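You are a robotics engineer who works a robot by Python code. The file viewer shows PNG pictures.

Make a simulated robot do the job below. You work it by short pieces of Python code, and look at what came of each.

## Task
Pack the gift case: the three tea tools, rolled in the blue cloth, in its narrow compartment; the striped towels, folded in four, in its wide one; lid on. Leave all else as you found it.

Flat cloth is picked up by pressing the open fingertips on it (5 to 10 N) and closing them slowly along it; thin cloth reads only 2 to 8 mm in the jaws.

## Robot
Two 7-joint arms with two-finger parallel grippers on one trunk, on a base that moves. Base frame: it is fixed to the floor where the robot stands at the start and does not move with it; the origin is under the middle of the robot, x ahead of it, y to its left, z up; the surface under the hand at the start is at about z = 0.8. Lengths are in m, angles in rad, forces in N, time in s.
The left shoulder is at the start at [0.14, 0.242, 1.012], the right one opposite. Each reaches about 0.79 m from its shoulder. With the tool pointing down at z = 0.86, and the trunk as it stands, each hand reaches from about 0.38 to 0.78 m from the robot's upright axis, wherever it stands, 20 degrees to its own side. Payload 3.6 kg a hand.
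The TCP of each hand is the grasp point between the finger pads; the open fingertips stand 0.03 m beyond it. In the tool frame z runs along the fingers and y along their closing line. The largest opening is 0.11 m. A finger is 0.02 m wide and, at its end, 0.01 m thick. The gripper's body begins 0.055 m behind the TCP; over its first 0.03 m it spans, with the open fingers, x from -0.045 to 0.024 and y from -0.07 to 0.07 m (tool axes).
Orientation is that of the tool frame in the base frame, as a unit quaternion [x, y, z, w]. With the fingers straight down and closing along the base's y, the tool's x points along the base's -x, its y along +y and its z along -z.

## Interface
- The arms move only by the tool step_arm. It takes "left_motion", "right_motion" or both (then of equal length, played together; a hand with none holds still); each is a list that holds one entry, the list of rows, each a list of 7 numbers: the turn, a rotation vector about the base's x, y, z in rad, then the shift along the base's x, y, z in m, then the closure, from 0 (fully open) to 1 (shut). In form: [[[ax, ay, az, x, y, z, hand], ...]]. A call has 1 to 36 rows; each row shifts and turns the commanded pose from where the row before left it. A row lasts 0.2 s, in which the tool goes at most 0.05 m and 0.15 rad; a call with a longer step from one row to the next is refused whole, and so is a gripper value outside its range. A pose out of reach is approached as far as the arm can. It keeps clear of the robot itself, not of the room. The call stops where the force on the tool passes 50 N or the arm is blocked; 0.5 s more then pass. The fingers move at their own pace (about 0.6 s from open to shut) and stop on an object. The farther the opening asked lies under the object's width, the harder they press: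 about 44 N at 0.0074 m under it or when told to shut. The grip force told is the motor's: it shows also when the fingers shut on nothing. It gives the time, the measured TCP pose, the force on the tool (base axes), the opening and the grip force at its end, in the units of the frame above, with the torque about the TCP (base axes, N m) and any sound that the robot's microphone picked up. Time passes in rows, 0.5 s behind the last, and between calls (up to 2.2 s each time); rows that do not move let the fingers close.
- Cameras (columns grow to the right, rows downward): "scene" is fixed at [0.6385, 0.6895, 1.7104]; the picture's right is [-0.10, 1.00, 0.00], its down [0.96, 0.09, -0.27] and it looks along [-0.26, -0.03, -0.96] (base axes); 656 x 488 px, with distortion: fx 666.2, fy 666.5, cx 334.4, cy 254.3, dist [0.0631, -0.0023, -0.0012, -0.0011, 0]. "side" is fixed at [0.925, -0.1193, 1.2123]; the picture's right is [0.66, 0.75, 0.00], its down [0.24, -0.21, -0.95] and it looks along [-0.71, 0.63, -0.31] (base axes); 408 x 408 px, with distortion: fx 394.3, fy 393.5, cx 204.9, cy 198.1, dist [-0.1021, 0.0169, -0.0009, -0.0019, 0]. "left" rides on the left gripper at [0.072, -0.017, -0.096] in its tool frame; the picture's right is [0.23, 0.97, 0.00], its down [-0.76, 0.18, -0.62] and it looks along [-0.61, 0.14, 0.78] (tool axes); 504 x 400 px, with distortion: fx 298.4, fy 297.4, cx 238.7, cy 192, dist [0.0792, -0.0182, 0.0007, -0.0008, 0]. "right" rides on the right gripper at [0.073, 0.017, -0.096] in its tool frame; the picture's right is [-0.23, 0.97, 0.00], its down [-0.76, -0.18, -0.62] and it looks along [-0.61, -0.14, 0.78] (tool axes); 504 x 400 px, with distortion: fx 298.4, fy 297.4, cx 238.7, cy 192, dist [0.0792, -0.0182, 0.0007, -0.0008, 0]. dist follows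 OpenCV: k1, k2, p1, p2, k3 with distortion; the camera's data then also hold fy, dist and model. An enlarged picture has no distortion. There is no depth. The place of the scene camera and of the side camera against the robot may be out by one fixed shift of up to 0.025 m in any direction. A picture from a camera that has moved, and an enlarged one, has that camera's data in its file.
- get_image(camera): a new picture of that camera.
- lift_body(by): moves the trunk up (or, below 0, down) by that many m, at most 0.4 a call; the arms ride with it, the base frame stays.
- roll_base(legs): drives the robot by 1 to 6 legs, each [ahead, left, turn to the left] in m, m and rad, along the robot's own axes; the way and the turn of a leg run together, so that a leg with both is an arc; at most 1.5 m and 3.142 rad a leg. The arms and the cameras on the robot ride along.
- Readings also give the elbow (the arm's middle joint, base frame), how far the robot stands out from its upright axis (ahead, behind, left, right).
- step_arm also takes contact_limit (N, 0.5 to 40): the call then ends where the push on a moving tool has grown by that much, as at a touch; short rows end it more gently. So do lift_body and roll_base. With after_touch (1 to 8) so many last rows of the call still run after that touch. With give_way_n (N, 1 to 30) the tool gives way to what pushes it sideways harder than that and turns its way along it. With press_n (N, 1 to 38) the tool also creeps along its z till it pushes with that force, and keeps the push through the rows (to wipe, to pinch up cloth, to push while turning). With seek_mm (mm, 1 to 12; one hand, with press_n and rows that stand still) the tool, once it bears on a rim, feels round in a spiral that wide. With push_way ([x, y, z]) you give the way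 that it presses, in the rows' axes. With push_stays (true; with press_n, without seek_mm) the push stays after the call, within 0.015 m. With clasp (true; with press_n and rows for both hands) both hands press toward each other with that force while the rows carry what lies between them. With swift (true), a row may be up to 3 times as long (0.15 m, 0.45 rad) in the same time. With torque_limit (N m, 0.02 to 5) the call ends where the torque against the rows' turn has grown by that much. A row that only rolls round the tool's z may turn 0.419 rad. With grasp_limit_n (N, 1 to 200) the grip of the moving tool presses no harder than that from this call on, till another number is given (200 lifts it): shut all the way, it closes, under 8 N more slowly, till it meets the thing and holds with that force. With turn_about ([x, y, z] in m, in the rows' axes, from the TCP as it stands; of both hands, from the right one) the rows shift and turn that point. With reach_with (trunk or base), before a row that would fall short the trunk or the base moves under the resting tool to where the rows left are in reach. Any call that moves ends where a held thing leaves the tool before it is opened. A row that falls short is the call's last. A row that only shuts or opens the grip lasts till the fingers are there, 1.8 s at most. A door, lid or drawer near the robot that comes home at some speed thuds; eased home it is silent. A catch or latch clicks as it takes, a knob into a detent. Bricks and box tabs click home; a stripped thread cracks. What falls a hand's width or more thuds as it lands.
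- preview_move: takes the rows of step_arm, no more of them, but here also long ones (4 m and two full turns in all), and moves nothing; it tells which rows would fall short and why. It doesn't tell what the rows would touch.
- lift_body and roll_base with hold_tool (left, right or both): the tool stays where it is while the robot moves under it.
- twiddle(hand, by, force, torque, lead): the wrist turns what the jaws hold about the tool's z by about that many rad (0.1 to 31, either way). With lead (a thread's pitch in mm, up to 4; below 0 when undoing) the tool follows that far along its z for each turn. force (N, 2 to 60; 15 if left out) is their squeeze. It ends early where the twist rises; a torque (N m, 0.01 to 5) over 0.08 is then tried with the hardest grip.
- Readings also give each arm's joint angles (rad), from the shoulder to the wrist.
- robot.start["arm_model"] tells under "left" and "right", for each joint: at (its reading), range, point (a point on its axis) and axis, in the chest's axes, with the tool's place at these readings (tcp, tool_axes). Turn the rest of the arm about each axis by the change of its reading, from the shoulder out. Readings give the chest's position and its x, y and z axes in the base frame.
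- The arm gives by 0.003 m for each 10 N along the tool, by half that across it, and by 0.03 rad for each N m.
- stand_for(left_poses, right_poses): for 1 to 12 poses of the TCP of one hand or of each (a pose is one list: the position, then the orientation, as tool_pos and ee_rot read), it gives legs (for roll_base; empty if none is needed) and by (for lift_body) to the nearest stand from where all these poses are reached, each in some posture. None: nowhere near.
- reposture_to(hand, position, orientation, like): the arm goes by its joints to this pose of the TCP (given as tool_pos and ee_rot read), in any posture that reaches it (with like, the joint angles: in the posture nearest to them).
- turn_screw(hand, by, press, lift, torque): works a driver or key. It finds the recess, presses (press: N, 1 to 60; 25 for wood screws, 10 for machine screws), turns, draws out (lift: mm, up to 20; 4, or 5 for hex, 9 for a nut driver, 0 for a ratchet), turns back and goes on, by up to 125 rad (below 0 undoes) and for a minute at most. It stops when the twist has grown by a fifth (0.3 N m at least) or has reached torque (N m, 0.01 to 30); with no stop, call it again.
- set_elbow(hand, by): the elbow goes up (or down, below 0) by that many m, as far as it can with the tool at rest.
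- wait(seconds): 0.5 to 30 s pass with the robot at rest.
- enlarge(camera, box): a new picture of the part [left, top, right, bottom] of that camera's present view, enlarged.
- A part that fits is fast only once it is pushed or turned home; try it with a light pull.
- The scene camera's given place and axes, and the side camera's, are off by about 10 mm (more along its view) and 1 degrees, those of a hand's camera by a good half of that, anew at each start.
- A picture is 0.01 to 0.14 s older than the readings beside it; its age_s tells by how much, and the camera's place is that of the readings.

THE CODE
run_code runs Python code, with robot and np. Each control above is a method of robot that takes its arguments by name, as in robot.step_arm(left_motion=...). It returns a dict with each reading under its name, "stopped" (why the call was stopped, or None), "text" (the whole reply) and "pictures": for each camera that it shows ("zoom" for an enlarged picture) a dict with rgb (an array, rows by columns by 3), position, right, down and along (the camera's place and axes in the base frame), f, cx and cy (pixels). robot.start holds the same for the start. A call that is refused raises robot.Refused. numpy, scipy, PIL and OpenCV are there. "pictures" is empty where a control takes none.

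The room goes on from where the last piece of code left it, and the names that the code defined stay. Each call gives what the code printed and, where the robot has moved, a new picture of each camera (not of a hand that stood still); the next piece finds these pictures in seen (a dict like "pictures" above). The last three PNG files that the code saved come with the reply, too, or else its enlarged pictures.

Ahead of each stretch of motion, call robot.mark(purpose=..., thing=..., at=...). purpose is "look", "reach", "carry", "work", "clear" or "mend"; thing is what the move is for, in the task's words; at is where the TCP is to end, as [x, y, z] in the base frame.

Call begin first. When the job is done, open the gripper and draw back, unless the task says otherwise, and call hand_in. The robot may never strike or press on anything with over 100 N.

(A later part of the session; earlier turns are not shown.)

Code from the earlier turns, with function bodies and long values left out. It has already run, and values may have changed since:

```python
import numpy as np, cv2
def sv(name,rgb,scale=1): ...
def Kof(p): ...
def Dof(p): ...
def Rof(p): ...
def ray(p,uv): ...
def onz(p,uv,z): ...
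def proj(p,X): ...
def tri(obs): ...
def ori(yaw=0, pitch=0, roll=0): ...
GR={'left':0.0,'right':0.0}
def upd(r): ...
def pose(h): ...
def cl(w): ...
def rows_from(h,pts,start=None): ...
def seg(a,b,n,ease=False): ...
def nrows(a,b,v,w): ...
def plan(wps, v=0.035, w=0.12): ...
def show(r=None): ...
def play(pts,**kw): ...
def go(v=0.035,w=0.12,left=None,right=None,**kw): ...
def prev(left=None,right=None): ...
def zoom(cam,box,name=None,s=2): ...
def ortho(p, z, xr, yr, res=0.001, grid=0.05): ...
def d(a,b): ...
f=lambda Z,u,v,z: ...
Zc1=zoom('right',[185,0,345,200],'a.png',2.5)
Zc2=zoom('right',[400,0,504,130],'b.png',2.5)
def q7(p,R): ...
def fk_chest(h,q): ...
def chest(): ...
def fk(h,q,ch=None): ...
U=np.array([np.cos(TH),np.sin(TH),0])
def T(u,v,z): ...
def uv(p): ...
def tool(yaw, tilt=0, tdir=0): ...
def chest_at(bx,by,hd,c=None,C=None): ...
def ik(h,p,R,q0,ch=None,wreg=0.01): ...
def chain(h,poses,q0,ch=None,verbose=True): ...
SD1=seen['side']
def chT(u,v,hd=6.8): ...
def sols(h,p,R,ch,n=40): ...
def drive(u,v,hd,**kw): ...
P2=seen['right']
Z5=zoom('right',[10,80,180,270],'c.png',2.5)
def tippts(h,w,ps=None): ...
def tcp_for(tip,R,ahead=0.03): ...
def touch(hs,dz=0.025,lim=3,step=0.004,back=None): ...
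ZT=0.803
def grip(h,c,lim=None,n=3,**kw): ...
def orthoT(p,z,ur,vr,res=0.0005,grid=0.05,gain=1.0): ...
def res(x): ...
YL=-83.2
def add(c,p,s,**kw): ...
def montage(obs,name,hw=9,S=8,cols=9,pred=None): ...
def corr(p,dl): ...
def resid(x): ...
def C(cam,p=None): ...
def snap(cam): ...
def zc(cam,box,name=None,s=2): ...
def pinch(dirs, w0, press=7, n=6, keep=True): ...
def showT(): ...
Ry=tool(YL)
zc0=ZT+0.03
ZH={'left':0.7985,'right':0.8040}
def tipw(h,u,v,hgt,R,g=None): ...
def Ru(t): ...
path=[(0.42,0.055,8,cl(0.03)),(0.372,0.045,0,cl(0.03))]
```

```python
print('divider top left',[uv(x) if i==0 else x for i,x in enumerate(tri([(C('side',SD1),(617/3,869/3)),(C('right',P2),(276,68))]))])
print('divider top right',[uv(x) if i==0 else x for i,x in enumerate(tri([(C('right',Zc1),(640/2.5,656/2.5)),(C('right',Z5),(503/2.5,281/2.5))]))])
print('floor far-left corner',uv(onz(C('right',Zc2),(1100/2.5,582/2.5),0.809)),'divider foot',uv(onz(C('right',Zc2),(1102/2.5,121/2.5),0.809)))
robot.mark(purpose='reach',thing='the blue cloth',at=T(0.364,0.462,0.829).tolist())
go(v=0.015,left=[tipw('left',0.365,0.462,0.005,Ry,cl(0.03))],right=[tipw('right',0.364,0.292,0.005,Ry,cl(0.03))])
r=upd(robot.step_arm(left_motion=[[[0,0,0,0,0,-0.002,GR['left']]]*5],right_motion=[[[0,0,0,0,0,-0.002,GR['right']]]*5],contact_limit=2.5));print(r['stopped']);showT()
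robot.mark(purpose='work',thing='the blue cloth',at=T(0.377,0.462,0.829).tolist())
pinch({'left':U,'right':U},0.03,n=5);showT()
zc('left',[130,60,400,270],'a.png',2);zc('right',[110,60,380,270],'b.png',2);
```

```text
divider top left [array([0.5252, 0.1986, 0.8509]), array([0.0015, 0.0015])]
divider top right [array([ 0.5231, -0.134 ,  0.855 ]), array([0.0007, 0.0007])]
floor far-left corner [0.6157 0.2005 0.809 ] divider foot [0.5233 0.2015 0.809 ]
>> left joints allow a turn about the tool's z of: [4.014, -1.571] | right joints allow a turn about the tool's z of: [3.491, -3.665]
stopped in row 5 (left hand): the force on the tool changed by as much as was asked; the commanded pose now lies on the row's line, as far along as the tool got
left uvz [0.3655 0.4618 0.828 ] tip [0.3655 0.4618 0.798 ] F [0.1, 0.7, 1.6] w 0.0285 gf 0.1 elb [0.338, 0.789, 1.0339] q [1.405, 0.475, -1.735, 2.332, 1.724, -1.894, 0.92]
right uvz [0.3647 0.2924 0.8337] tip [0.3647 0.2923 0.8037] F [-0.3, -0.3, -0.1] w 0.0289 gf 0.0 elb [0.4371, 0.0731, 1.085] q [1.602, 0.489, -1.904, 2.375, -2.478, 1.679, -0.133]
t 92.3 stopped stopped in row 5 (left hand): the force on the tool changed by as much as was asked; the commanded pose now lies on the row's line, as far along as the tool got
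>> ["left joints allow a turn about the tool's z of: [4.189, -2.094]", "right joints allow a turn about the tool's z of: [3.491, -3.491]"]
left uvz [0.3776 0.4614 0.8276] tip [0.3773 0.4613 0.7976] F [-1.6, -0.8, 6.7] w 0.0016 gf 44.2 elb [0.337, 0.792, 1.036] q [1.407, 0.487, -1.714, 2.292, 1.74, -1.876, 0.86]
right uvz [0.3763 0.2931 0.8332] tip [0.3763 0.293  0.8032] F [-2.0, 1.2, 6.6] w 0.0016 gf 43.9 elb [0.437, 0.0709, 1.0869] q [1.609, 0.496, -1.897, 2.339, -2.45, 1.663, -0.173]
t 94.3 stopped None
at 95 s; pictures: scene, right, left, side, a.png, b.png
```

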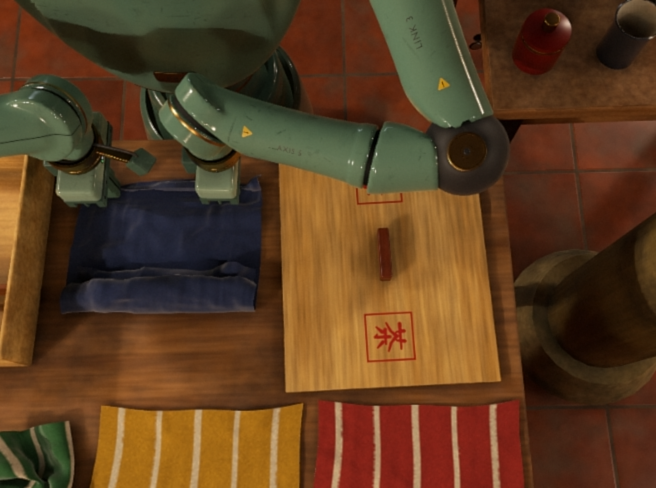

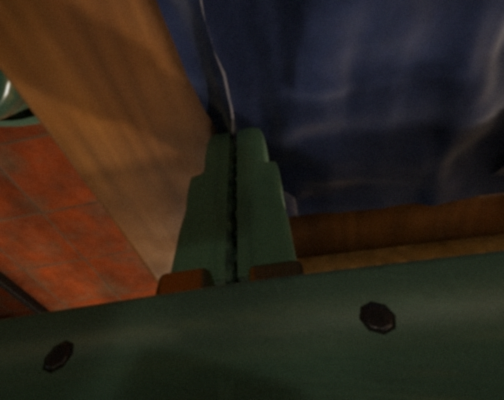

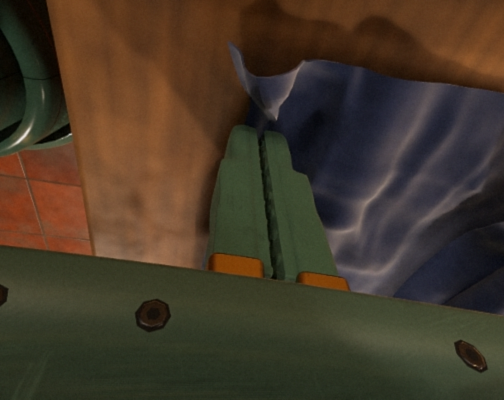

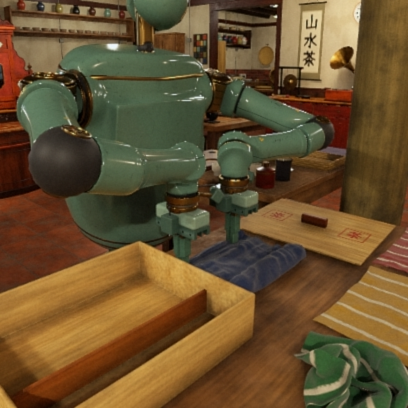

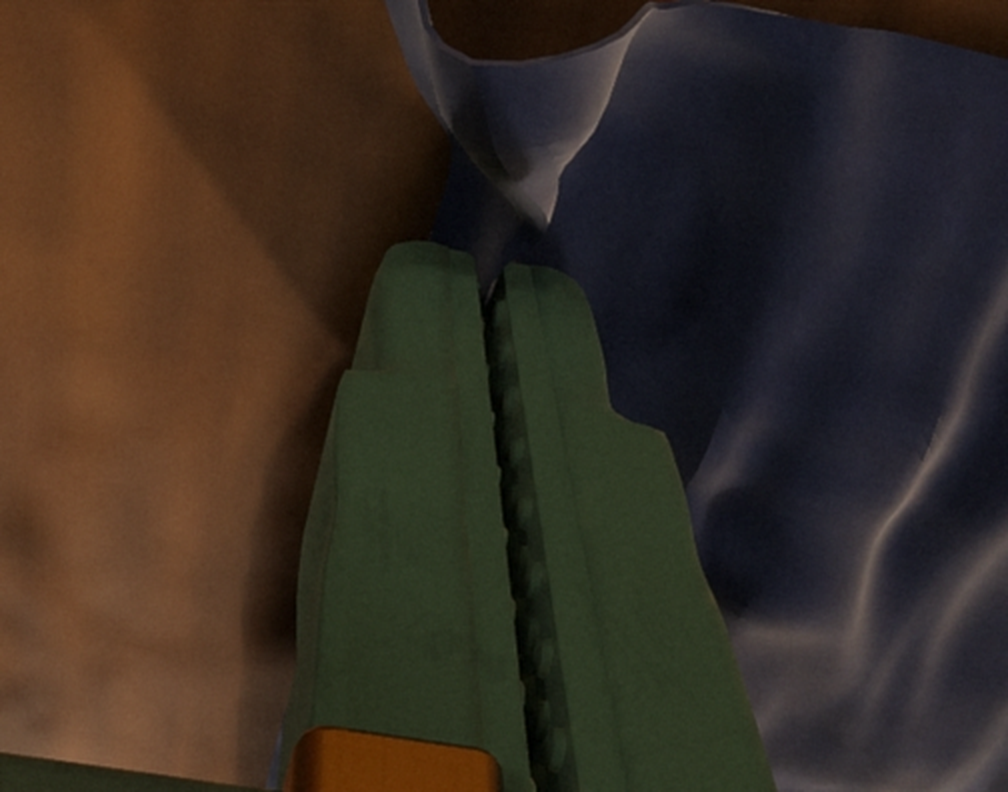

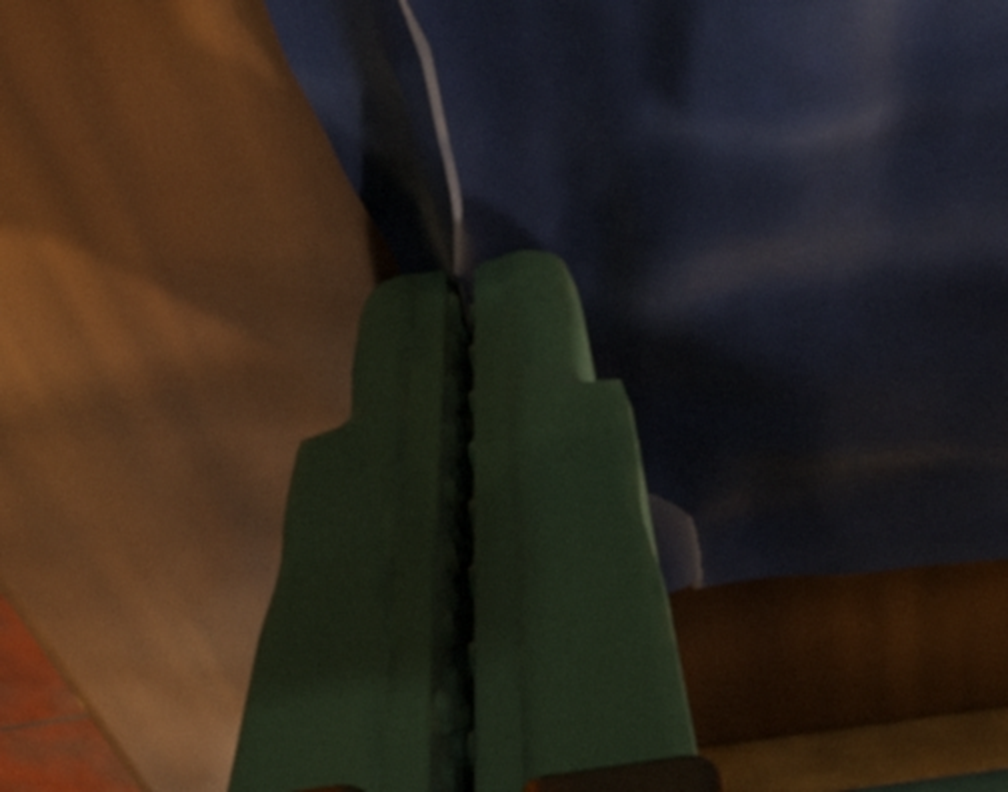

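```python
path=[(0.381,0.02,0),(0.398,0.06,0),(0.435,0.100,-2),(0.485,0.121,-6),(0.535,0.117,-10),(0.575,0.090,-14),(0.598,0.055,-17),(0.606,0.022,-18)]
robot.mark(purpose='work',thing='the blue cloth',at=T(0.615,0.462,0.85).tolist())
go(v=0.016,w=0.08,left=[tipw('left',u+0.002,0.462,h,Ru(t),1) for u,h,t in path],right=[tipw('right',u-0.002,0.292,h,Ru(t),1) for u,h,t in path])
showT()
zc('scene',[40,200,290,390],'a.png',2);zc('side',[190,210,350,330],'c.png',2.5);
```

```text
>> left joints allow a turn about the tool's z of: [3.316, -3.491] | right joints allow a turn about the tool's z of: [4.712, -1.571]
left uvz [0.6176 0.4621 0.8462] tip [0.6084 0.4621 0.8176] F [0.0, -0.3, -0.2] w 0.0016 gf 44.2 elb [0.38, 0.704, 1.0611] q [1.494, 0.18, -1.463, 1.012, 2.255, -2.087, -0.037]
right uvz [0.6142 0.2913 0.851 ] tip [0.605  0.2914 0.8224] F [-0.7, 0.3, 0.1] w 0.0016 gf 43.6 elb [0.4529, 0.154, 1.11] q [1.689, 0.229, -1.834, 1.087, -1.834, 1.808, -1.316]
t 100.5 stopped None
at 101 s; pictures: scene, right, left, side, a.png, c.png
```

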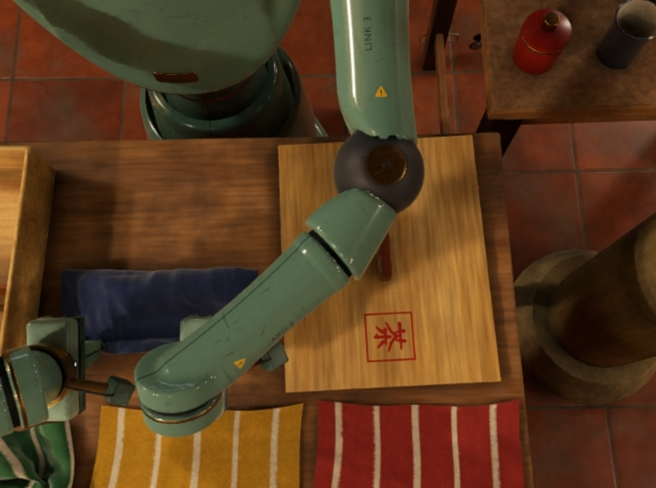

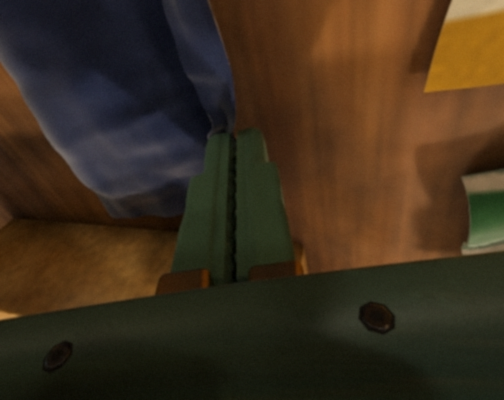

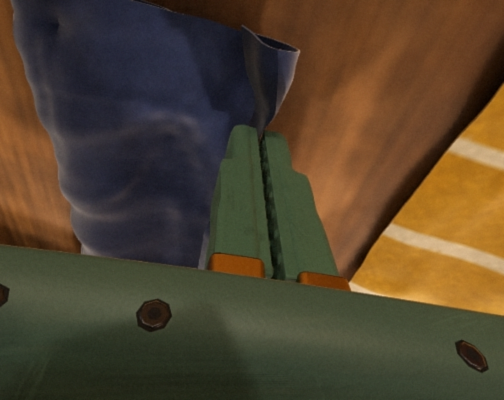

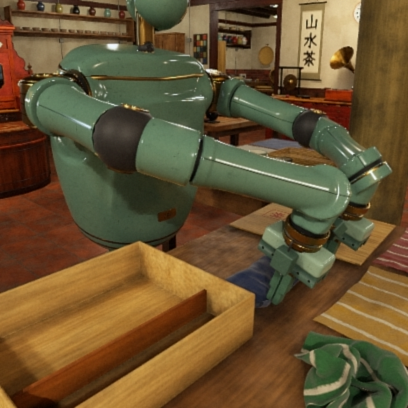

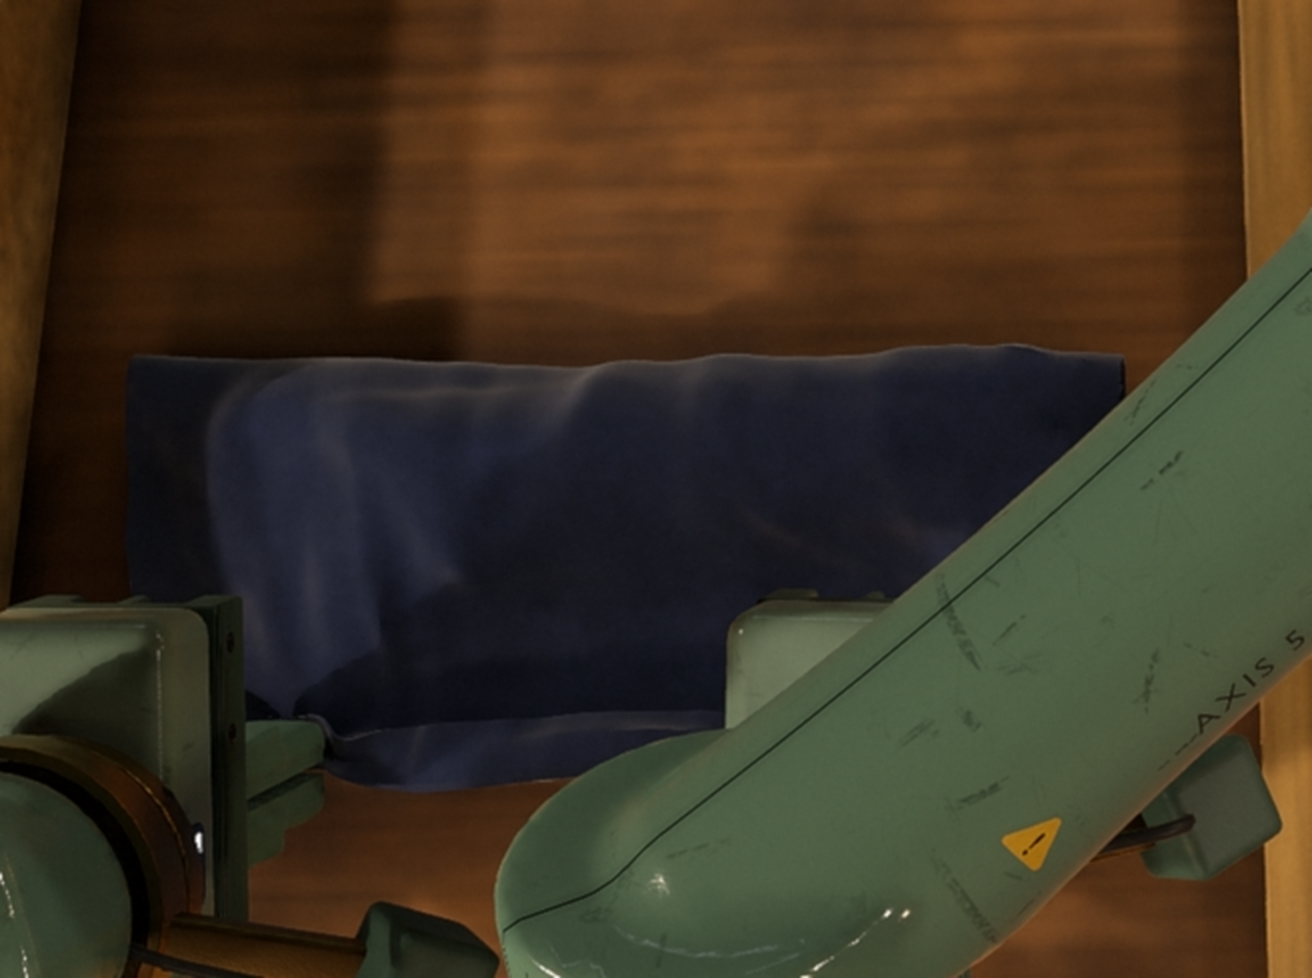

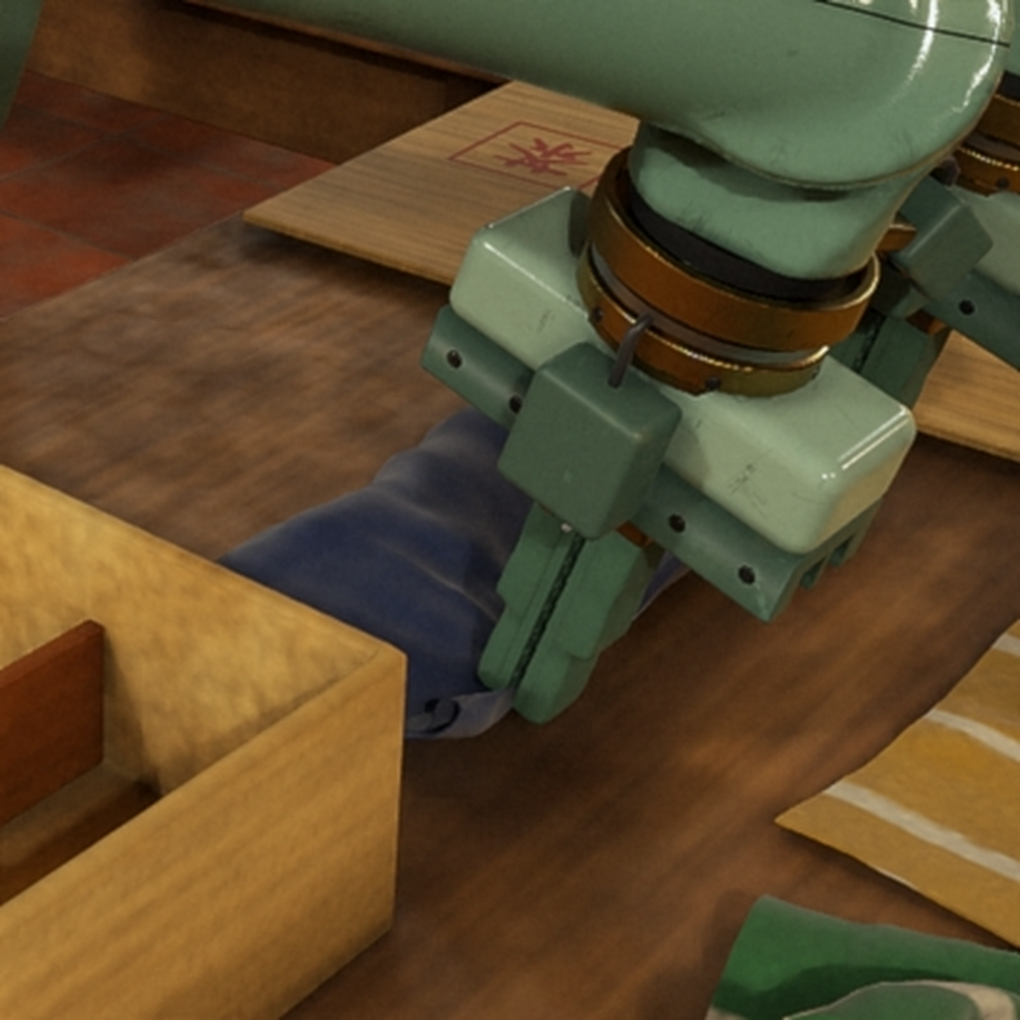

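```python
path=[(0.616,0.013,-16,1),(0.619,0.012,-15,cl(0.018)),(0.624,0.011,-13,cl(0.02)),(0.644,0.012,-8,cl(0.022))]
robot.mark(purpose='work',thing='the blue cloth',at=T(0.648,0.462,0.84).tolist())
go(v=0.007,w=0.08,left=[tipw('left',u+0.002,0.462,h,Ru(t),g) for u,h,t,g in path],right=[tipw('right',u-0.002,0.292,h,Ru(t),g) for u,h,t,g in path])
robot.mark(purpose='reach',thing='the roll of tea tools',at=T(0.528,0.38,0.838).tolist())
go(v=0.03,left=[tipw('left',0.65,0.48,0.06,Ru(-3),cl(0.03)),tipw('left',0.665,0.58,0.10,Ry,cl(0.03))],right=[tipw('right',0.63,0.30,0.06,Ru(-3),cl(0.04)),tipw('right',0.53,0.378,0.075,Ry,cl(0.078))])
showT()
zc('scene',[40,200,290,390],'a.png',2);zc('side',[190,210,350,330],'c.png',2.5);
sv('b.png',np.hstack([orthoT(snap('left'),ZT+.015,(0.44,0.72),(0.2,0.58),0.0006,0.02,1.3),orthoT(snap('right'),ZT+.015,(0.44,0.72),(0.2,0.5),0.0006,0.02,1.3)]))
```

```text
>> left joints allow a turn about the tool's z of: [2.967, -3.491] | right joints allow a turn about the tool's z of: [4.538, -1.745]
>> left joints allow a turn about the tool's z of: [3.142, -3.665] | right joints allow a turn about the tool's z of: [4.014, -2.443]
left uvz [0.6649 0.5799 0.9288] tip [0.6649 0.5799 0.8988] F [0.0, 0.2, -0.4] w 0.03 gf 0.1 elb [0.346, 0.8069, 1.1011] q [1.6, 0.534, -1.372, 1.328, 2.086, -2.025, -0.122]
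right uvz [0.5298 0.3787 0.9092] tip [0.5299 0.3787 0.8792] F [0.3, 0.2, -0.2] w 0.0784 gf 0.1 elb [0.4541, 0.154, 1.1452] q [1.789, 0.232, -1.735, 1.7, -2.082, 1.695, -0.621]
t 104.4 stopped None
at 104 s; pictures: scene, right, left, side, a.png, c.png, b.png
```

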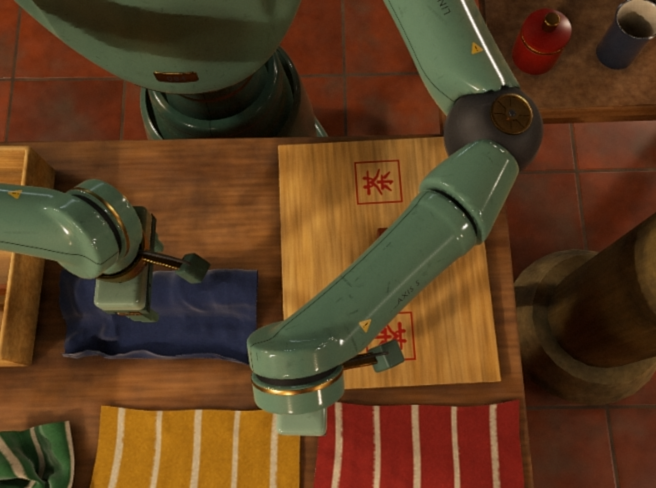

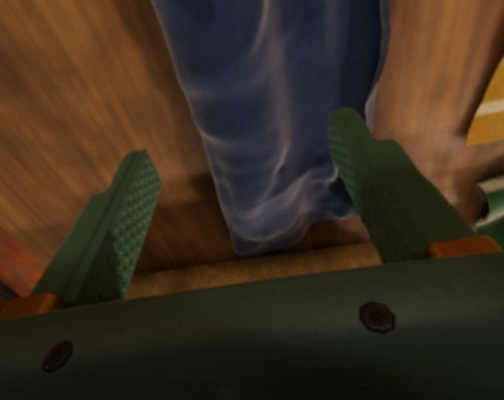

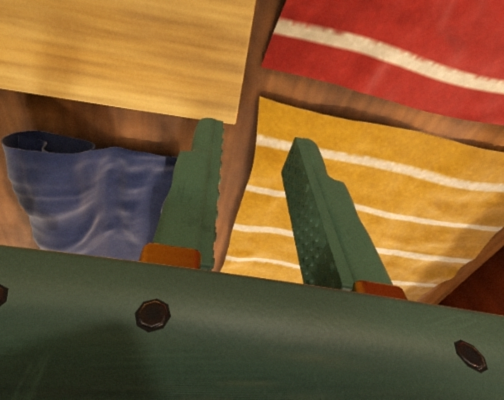

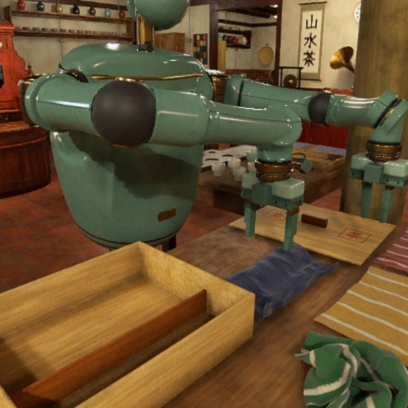

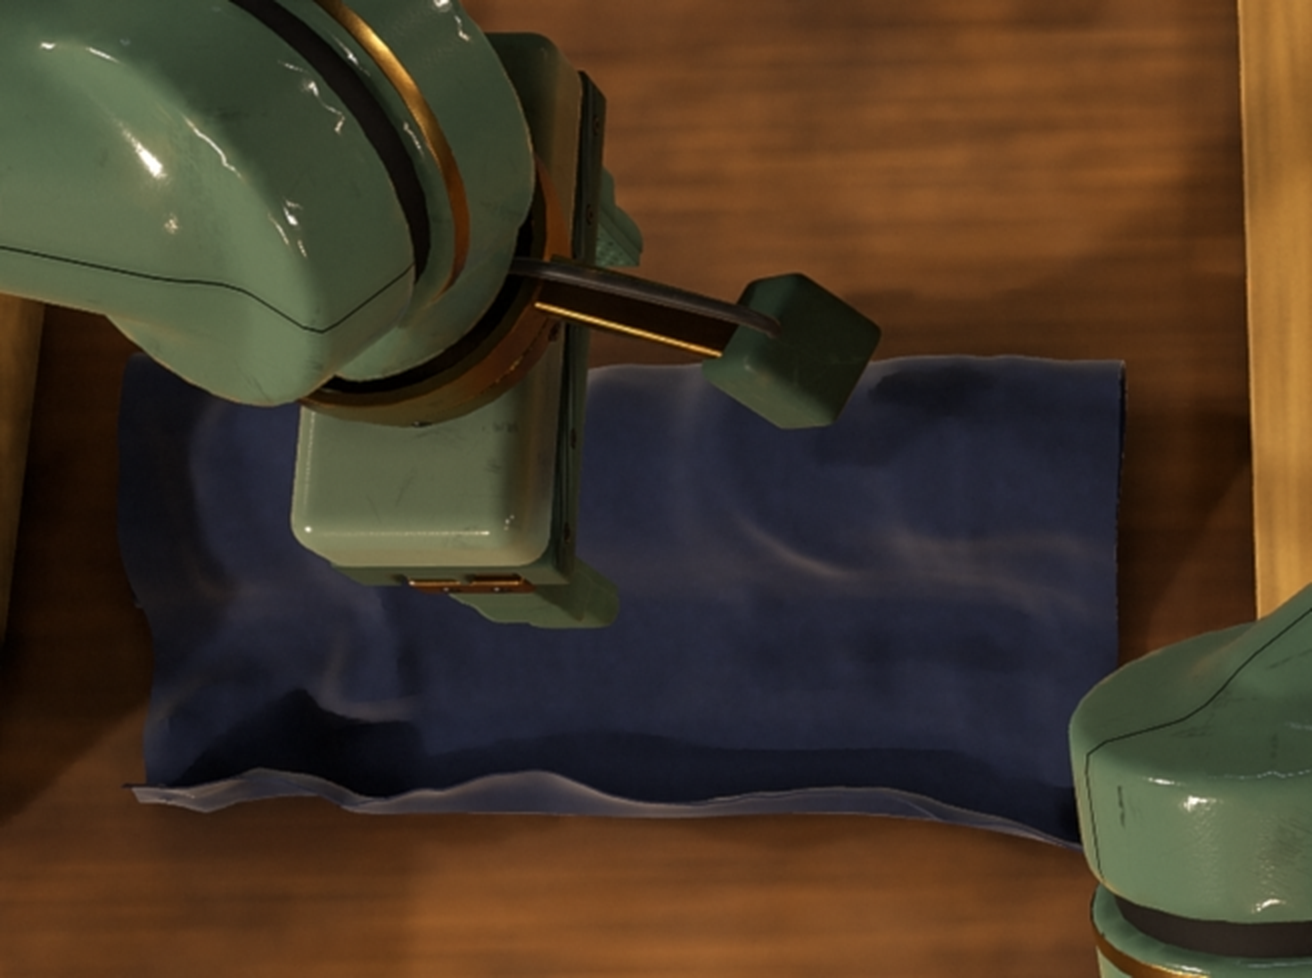

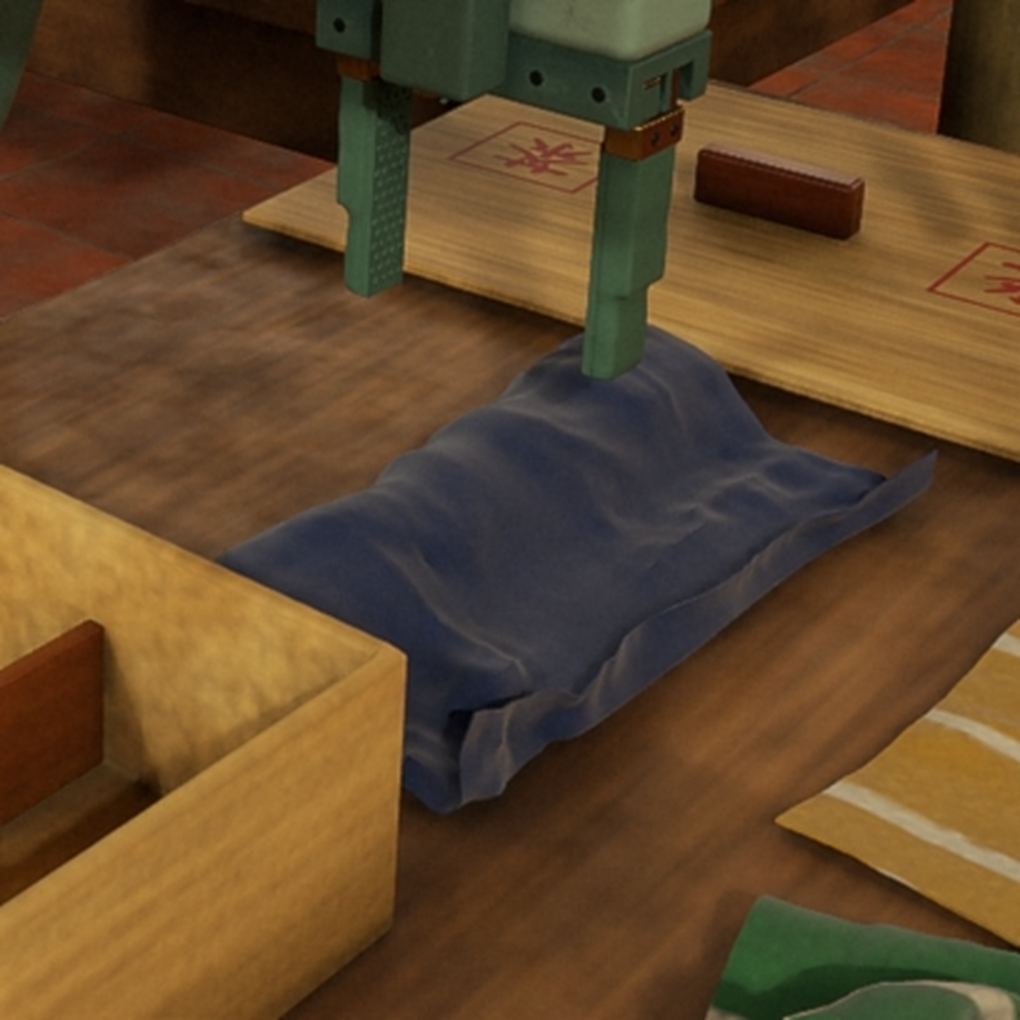

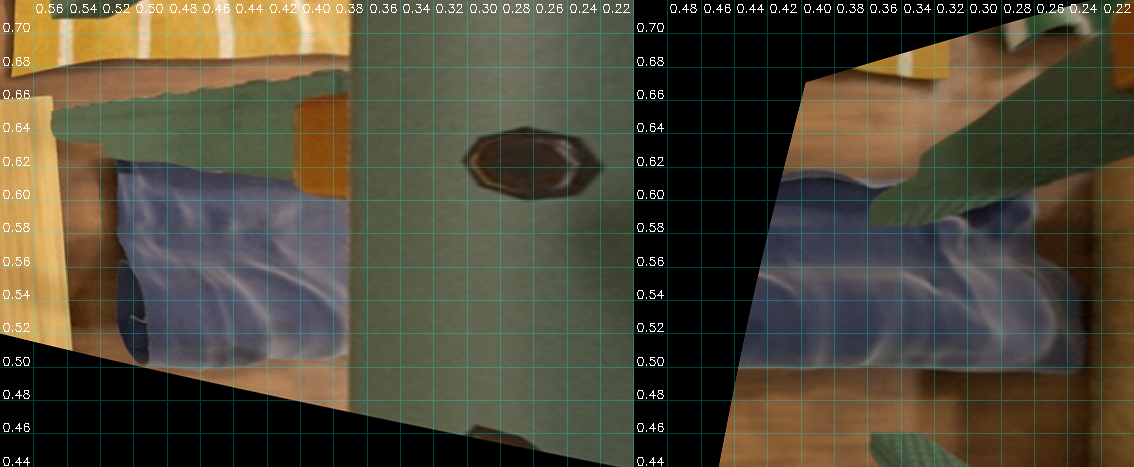

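```python
robot.mark(purpose='reach',thing='the roll of tea tools',at=T(0.53,0.38,0.8365).tolist())
r=go(v=[0.025,0.01],right=[tipw('right',0.53,0.38,0.022,Ry,cl(0.076)),tipw('right',0.53,0.38,0.003,Ry,cl(0.076))]);showT()
a=[[0,0,0,0,0,0,cl(w)] for w in(0.066,0.056,0.046,0.036)]+[[0,0,0,0,0,0,1.0]]*2
r=upd(robot.step_arm(right_motion=[a],grasp_limit_n=12));GR['right']=1.0;showT()
zc('side',[190,210,350,330],'a.png',2.5);zc('left',[0,90,200,260],'b.png',2);
```

```text
>> right joints allow a turn about the tool's z of: [4.014, -2.443]
left uvz [0.665  0.5796 0.9285] tip [0.6649 0.5796 0.8985] F [0.1, 0.3, -0.2] w 0.03 gf 0.1 elb [0.346, 0.8069, 1.1011] q [1.6, 0.532, -1.372, 1.328, 2.086, -2.026, -0.12]
right uvz [0.5303 0.3797 0.8368] tip [0.5303 0.3799 0.8068] F [-0.4, -0.1, 0.0] w 0.0753 gf 0.0 elb [0.452, 0.1602, 1.1001] q [1.653, 0.213, -1.801, 1.634, -2.159, 1.573, -0.586]
t 105.7 stopped None
left uvz [0.6649 0.5796 0.9286] tip [0.6648 0.5797 0.8986] F [0.1, 0.2, -0.3] w 0.03 gf 0.0 elb [0.346, 0.8069, 1.1011] q [1.6, 0.532, -1.372, 1.328, 2.086, -2.026, -0.122]
right uvz [0.5302 0.3794 0.837 ] tip [0.5301 0.3796 0.807 ] F [0.0, 0.4, 0.5] w 0.0347 gf 11.8 elb [0.452, 0.1591, 1.1009] q [1.653, 0.213, -1.801, 1.635, -2.157, 1.573, -0.586]
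t 109.5 stopped None
at 110 s; pictures: scene, right, side, a.png, b.png
```

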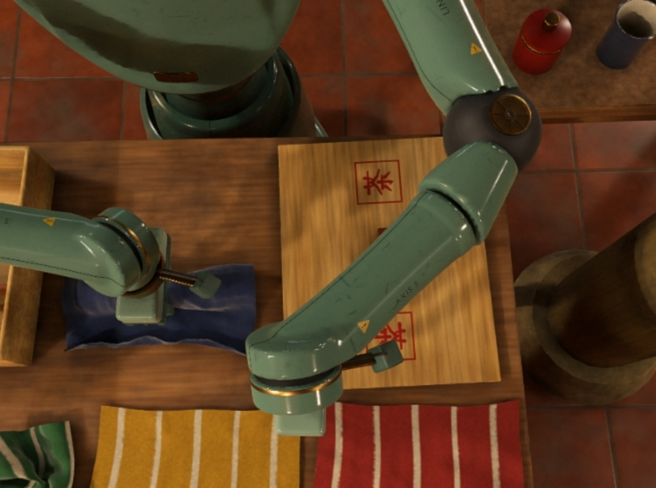

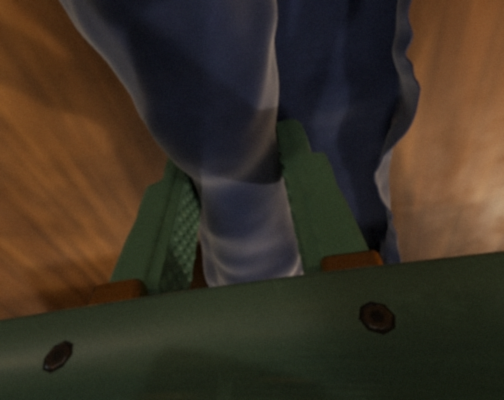

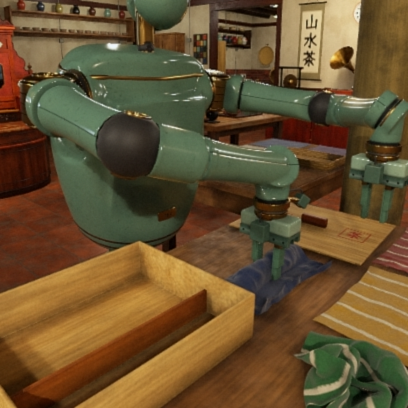

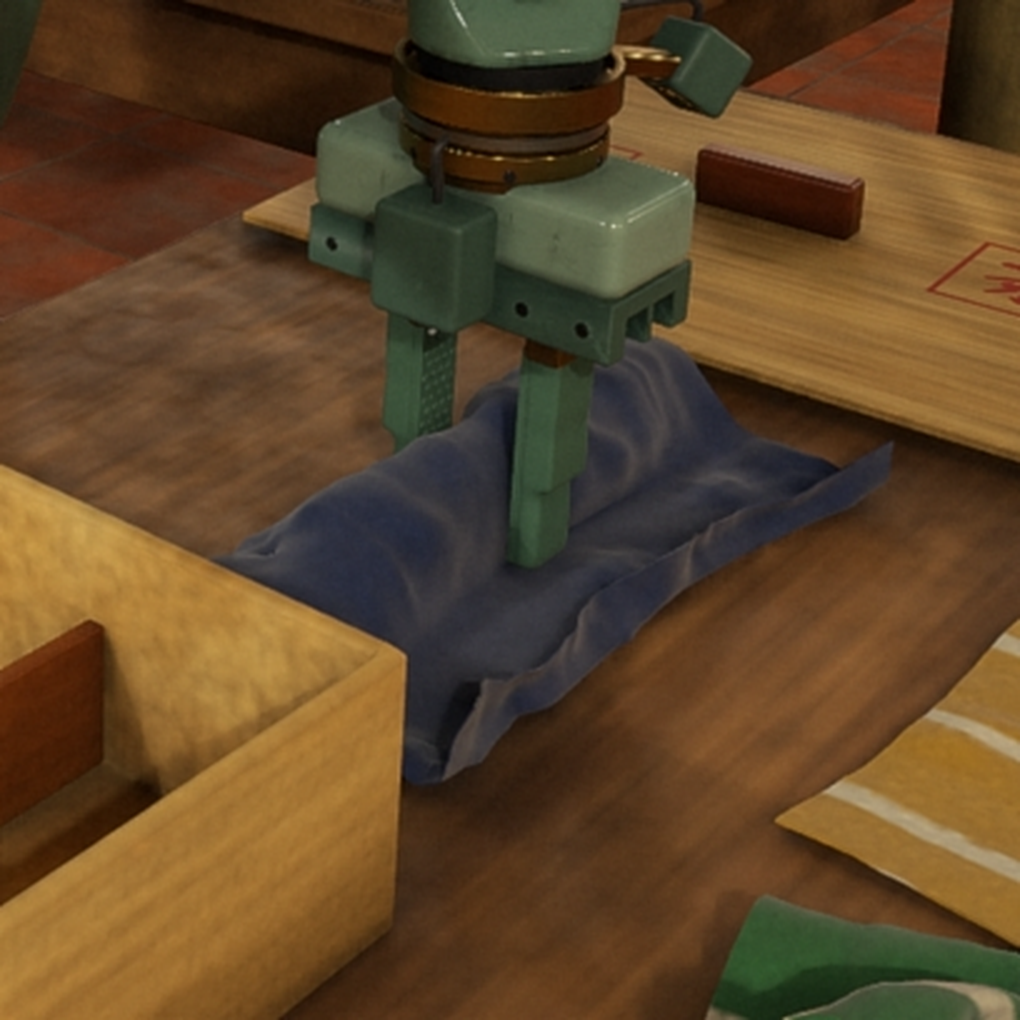

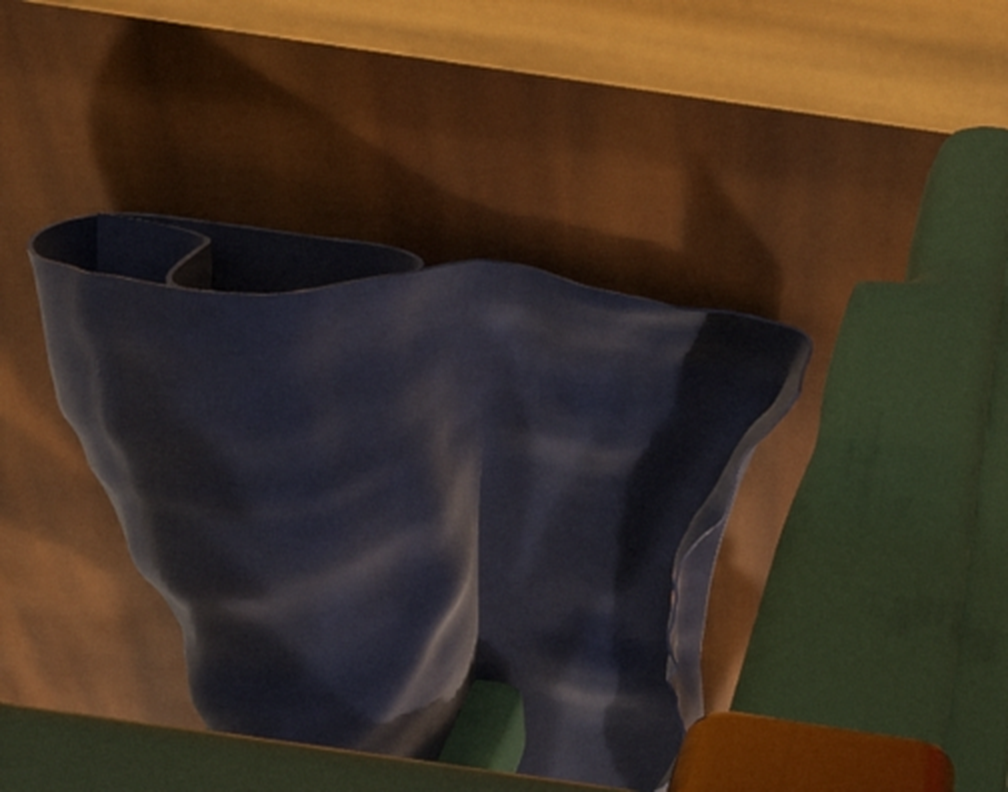

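```python
Wp=lambda u,v,z,R=Ry,g=1:(tcp_for(T(u,v,z),R),R,g)
w=[Wp(0.53,0.38,0.85),Wp(0.528,0.37,0.935),Wp(0.52,0.31,0.968),Wp(0.50,0.08,0.968),Wp(0.49,0.034,0.935),Wp(0.49,0.034,0.89)]
prev(right=w+[Wp(0.571,0.034,0.87),Wp(0.571,0.034,0.815)])
robot.mark(purpose='carry',thing='the roll of tea tools',at=T(0.571,0.034,0.845).tolist())
go(v=[0.012,0.025,0.03,0.035,0.025,0.02],right=w);showT()
zc('side',[0,200,270,408],'a.png',2.5);
```

```text
every row is in reach
>> right joints allow a turn about the tool's z of: [4.363, -1.745]
left uvz [0.6649 0.5795 0.9287] tip [0.6648 0.5795 0.8987] F [-0.3, 0.3, -0.3] w 0.03 gf 0.0 elb [0.346, 0.8069, 1.1011] q [1.6, 0.532, -1.372, 1.328, 2.086, -2.026, -0.12]
right uvz [0.4898 0.0334 0.9197] tip [0.4898 0.0334 0.8897] F [-0.4, 0.3, -0.1] w 0.0351 gf 13.9 elb [0.286, -0.1171, 1.155] q [1.976, 1.295, -1.922, 2.103, -2.115, 1.705, -1.29]
t 114.8 stopped None
at 115 s; pictures: scene, right, side, a.png
```

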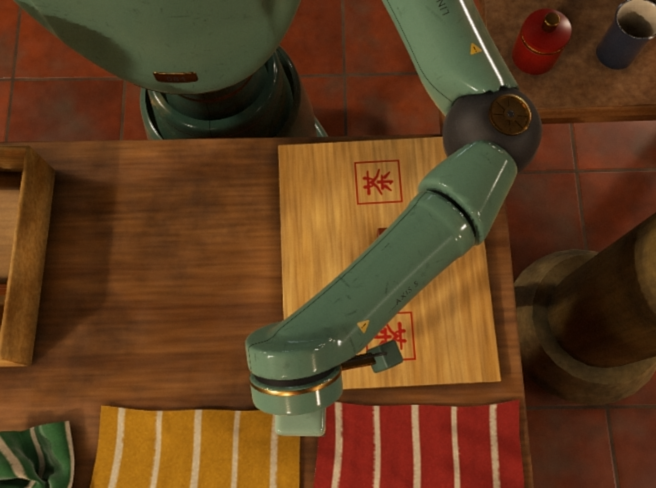

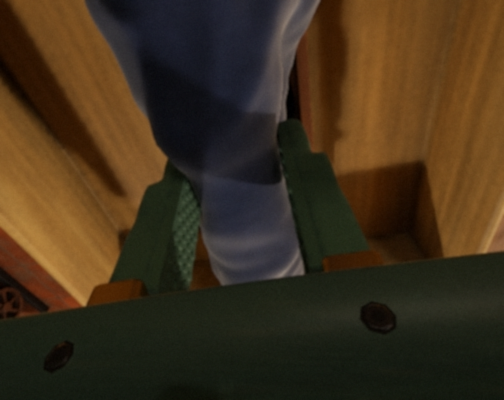

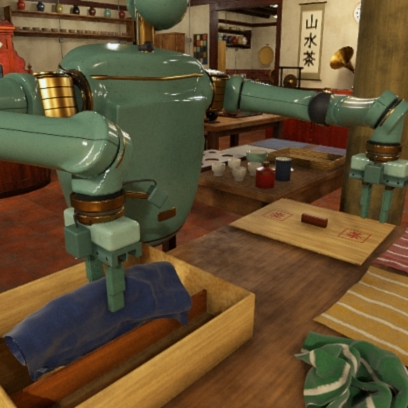

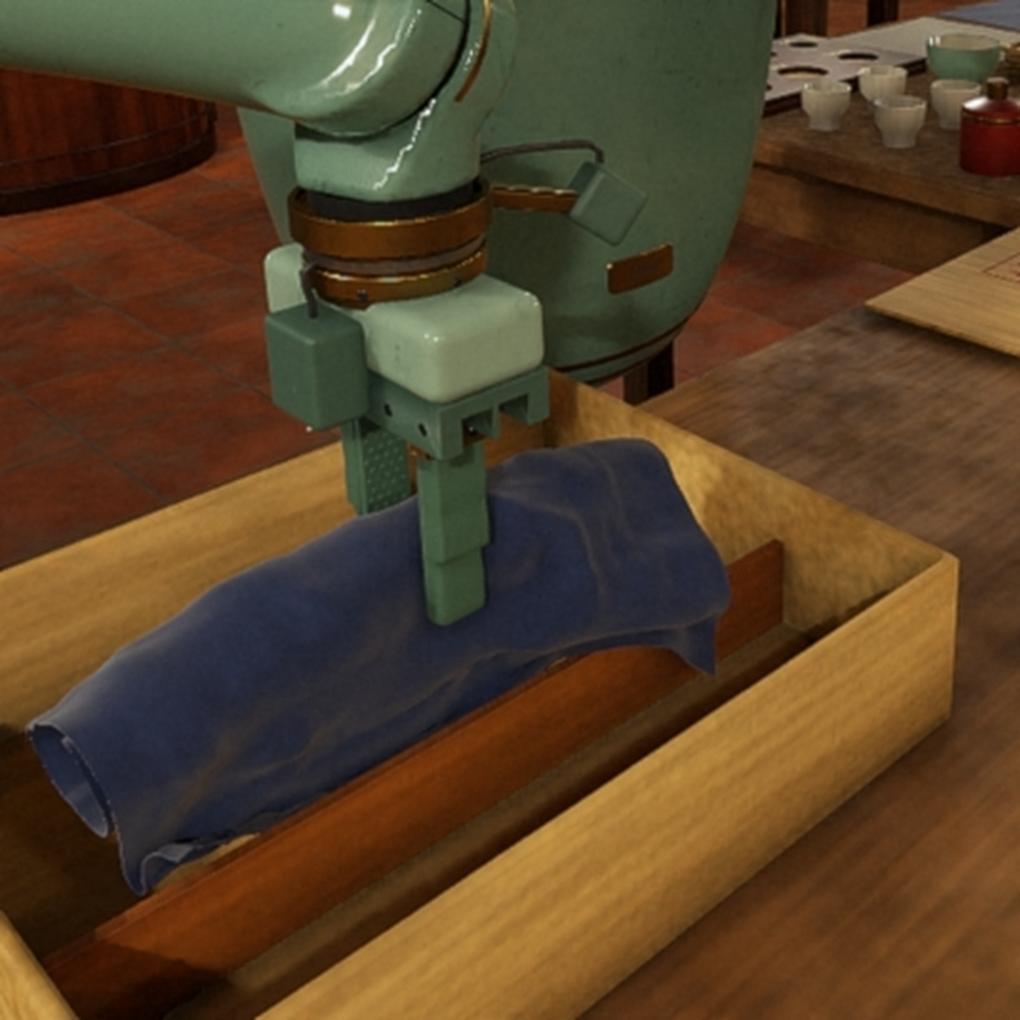

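```python
robot.mark(purpose='carry',thing='the roll of tea tools',at=T(0.571,0.034,0.845).tolist())
go(v=0.012,right=[Wp(0.492,0.034,0.877),Wp(0.52,0.034,0.872),Wp(0.562,0.034,0.868),Wp(0.573,0.034,0.858),Wp(0.572,0.034,0.845)]);showT()
zc('side',[0,200,270,408],'a.png',2.5);
```

```text
>> right joints allow a turn about the tool's z of: [4.538, -1.745]
left uvz [0.665  0.5794 0.9285] tip [0.6649 0.5794 0.8985] F [-0.4, 0.3, -0.4] w 0.03 gf 0.1 elb [0.346, 0.8069, 1.1011] q [1.6, 0.532, -1.372, 1.328, 2.086, -2.026, -0.122]
right uvz [0.573  0.0339 0.8757] tip [0.573  0.0338 0.8457] F [-0.1, 0.2, -0.6] w 0.0351 gf 13.9 elb [0.3479, -0.075, 1.143] q [1.824, 1.058, -1.892, 1.73, -2.04, 1.553, -1.36]
t 117.7 stopped None
at 118 s; pictures: scene, right, side, a.png
```

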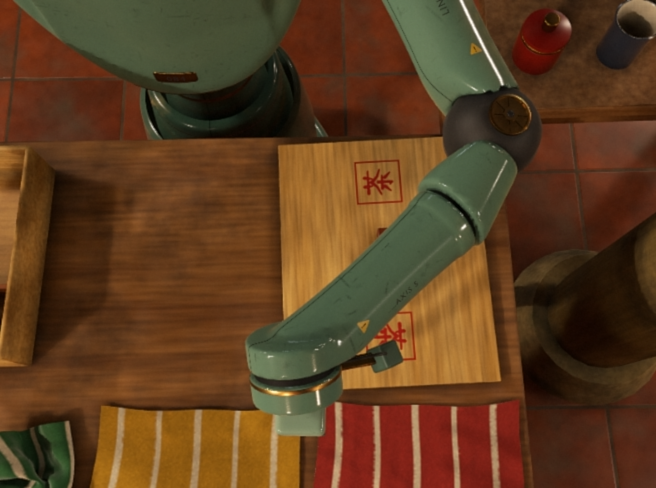

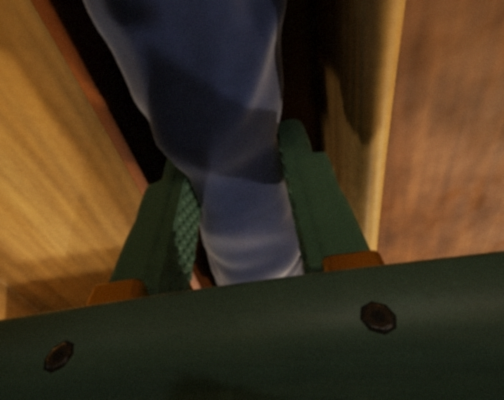

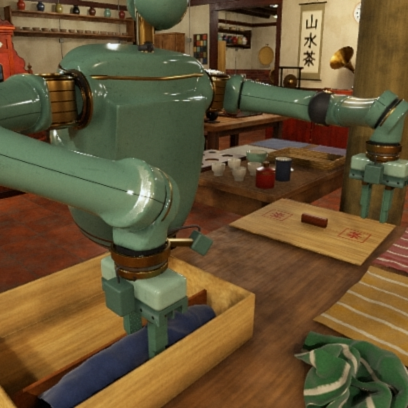

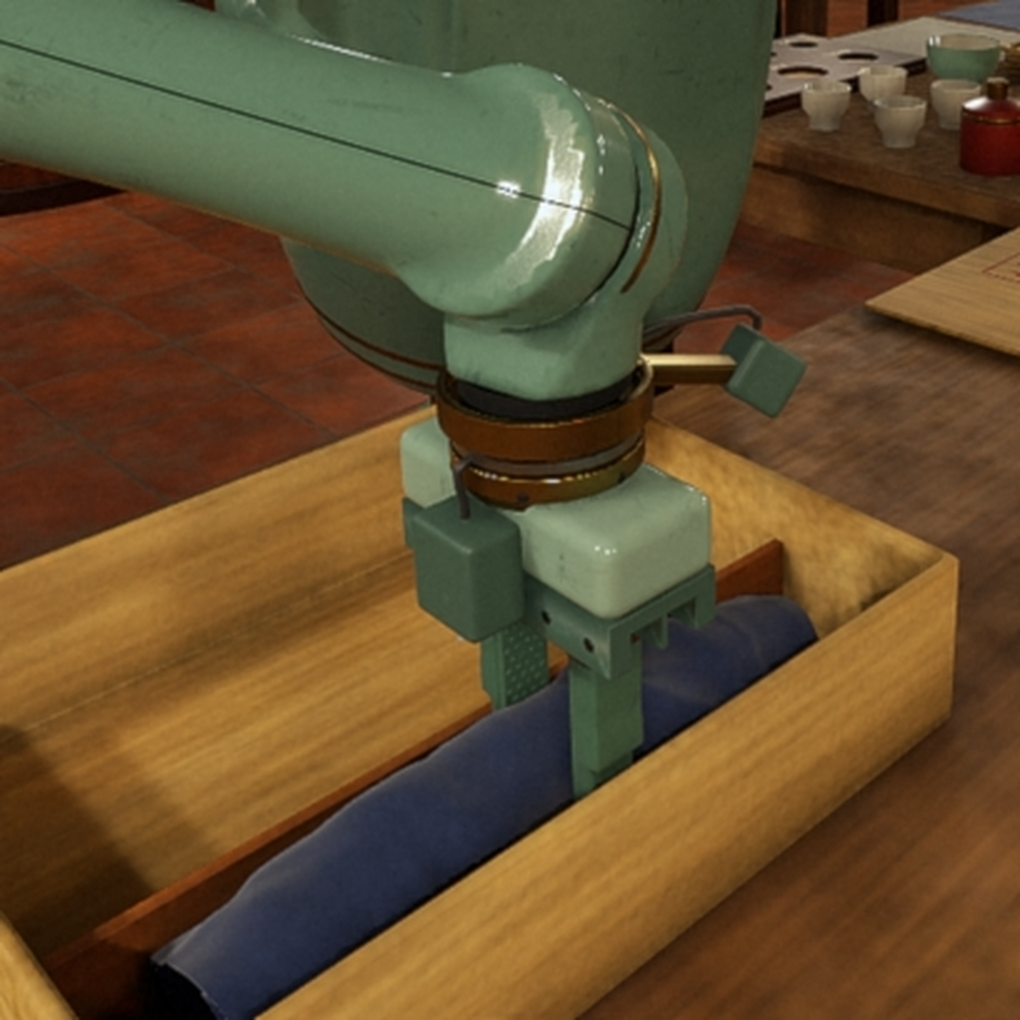

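```python
go(v=0.01,right=[Wp(0.573,0.034,0.826)])
r=touch(['right'],0.018,2.5,0.003,back=0.001);showT()
zc('right',[60,0,420,290],'a.png',2.5);
```

```text
>> right joints allow a turn about the tool's z of: [4.712, -1.745]
touch: None
left uvz [0.6649 0.5795 0.9286] tip [0.6648 0.5795 0.8986] F [-0.2, 0.3, -0.3] w 0.03 gf 0.1 elb [0.346, 0.8069, 1.1011] q [1.6, 0.532, -1.372, 1.328, 2.086, -2.026, -0.122]
right uvz [0.5724 0.0341 0.8502] tip [0.5724 0.034  0.8202] F [-0.2, 0.1, -0.3] w 0.0347 gf 13.0 elb [0.351, -0.072, 1.132] q [1.761, 1.044, -1.89, 1.709, -2.049, 1.491, -1.332]
t 120.1 stopped None
at 120 s; pictures: scene, right, side, a.png
```

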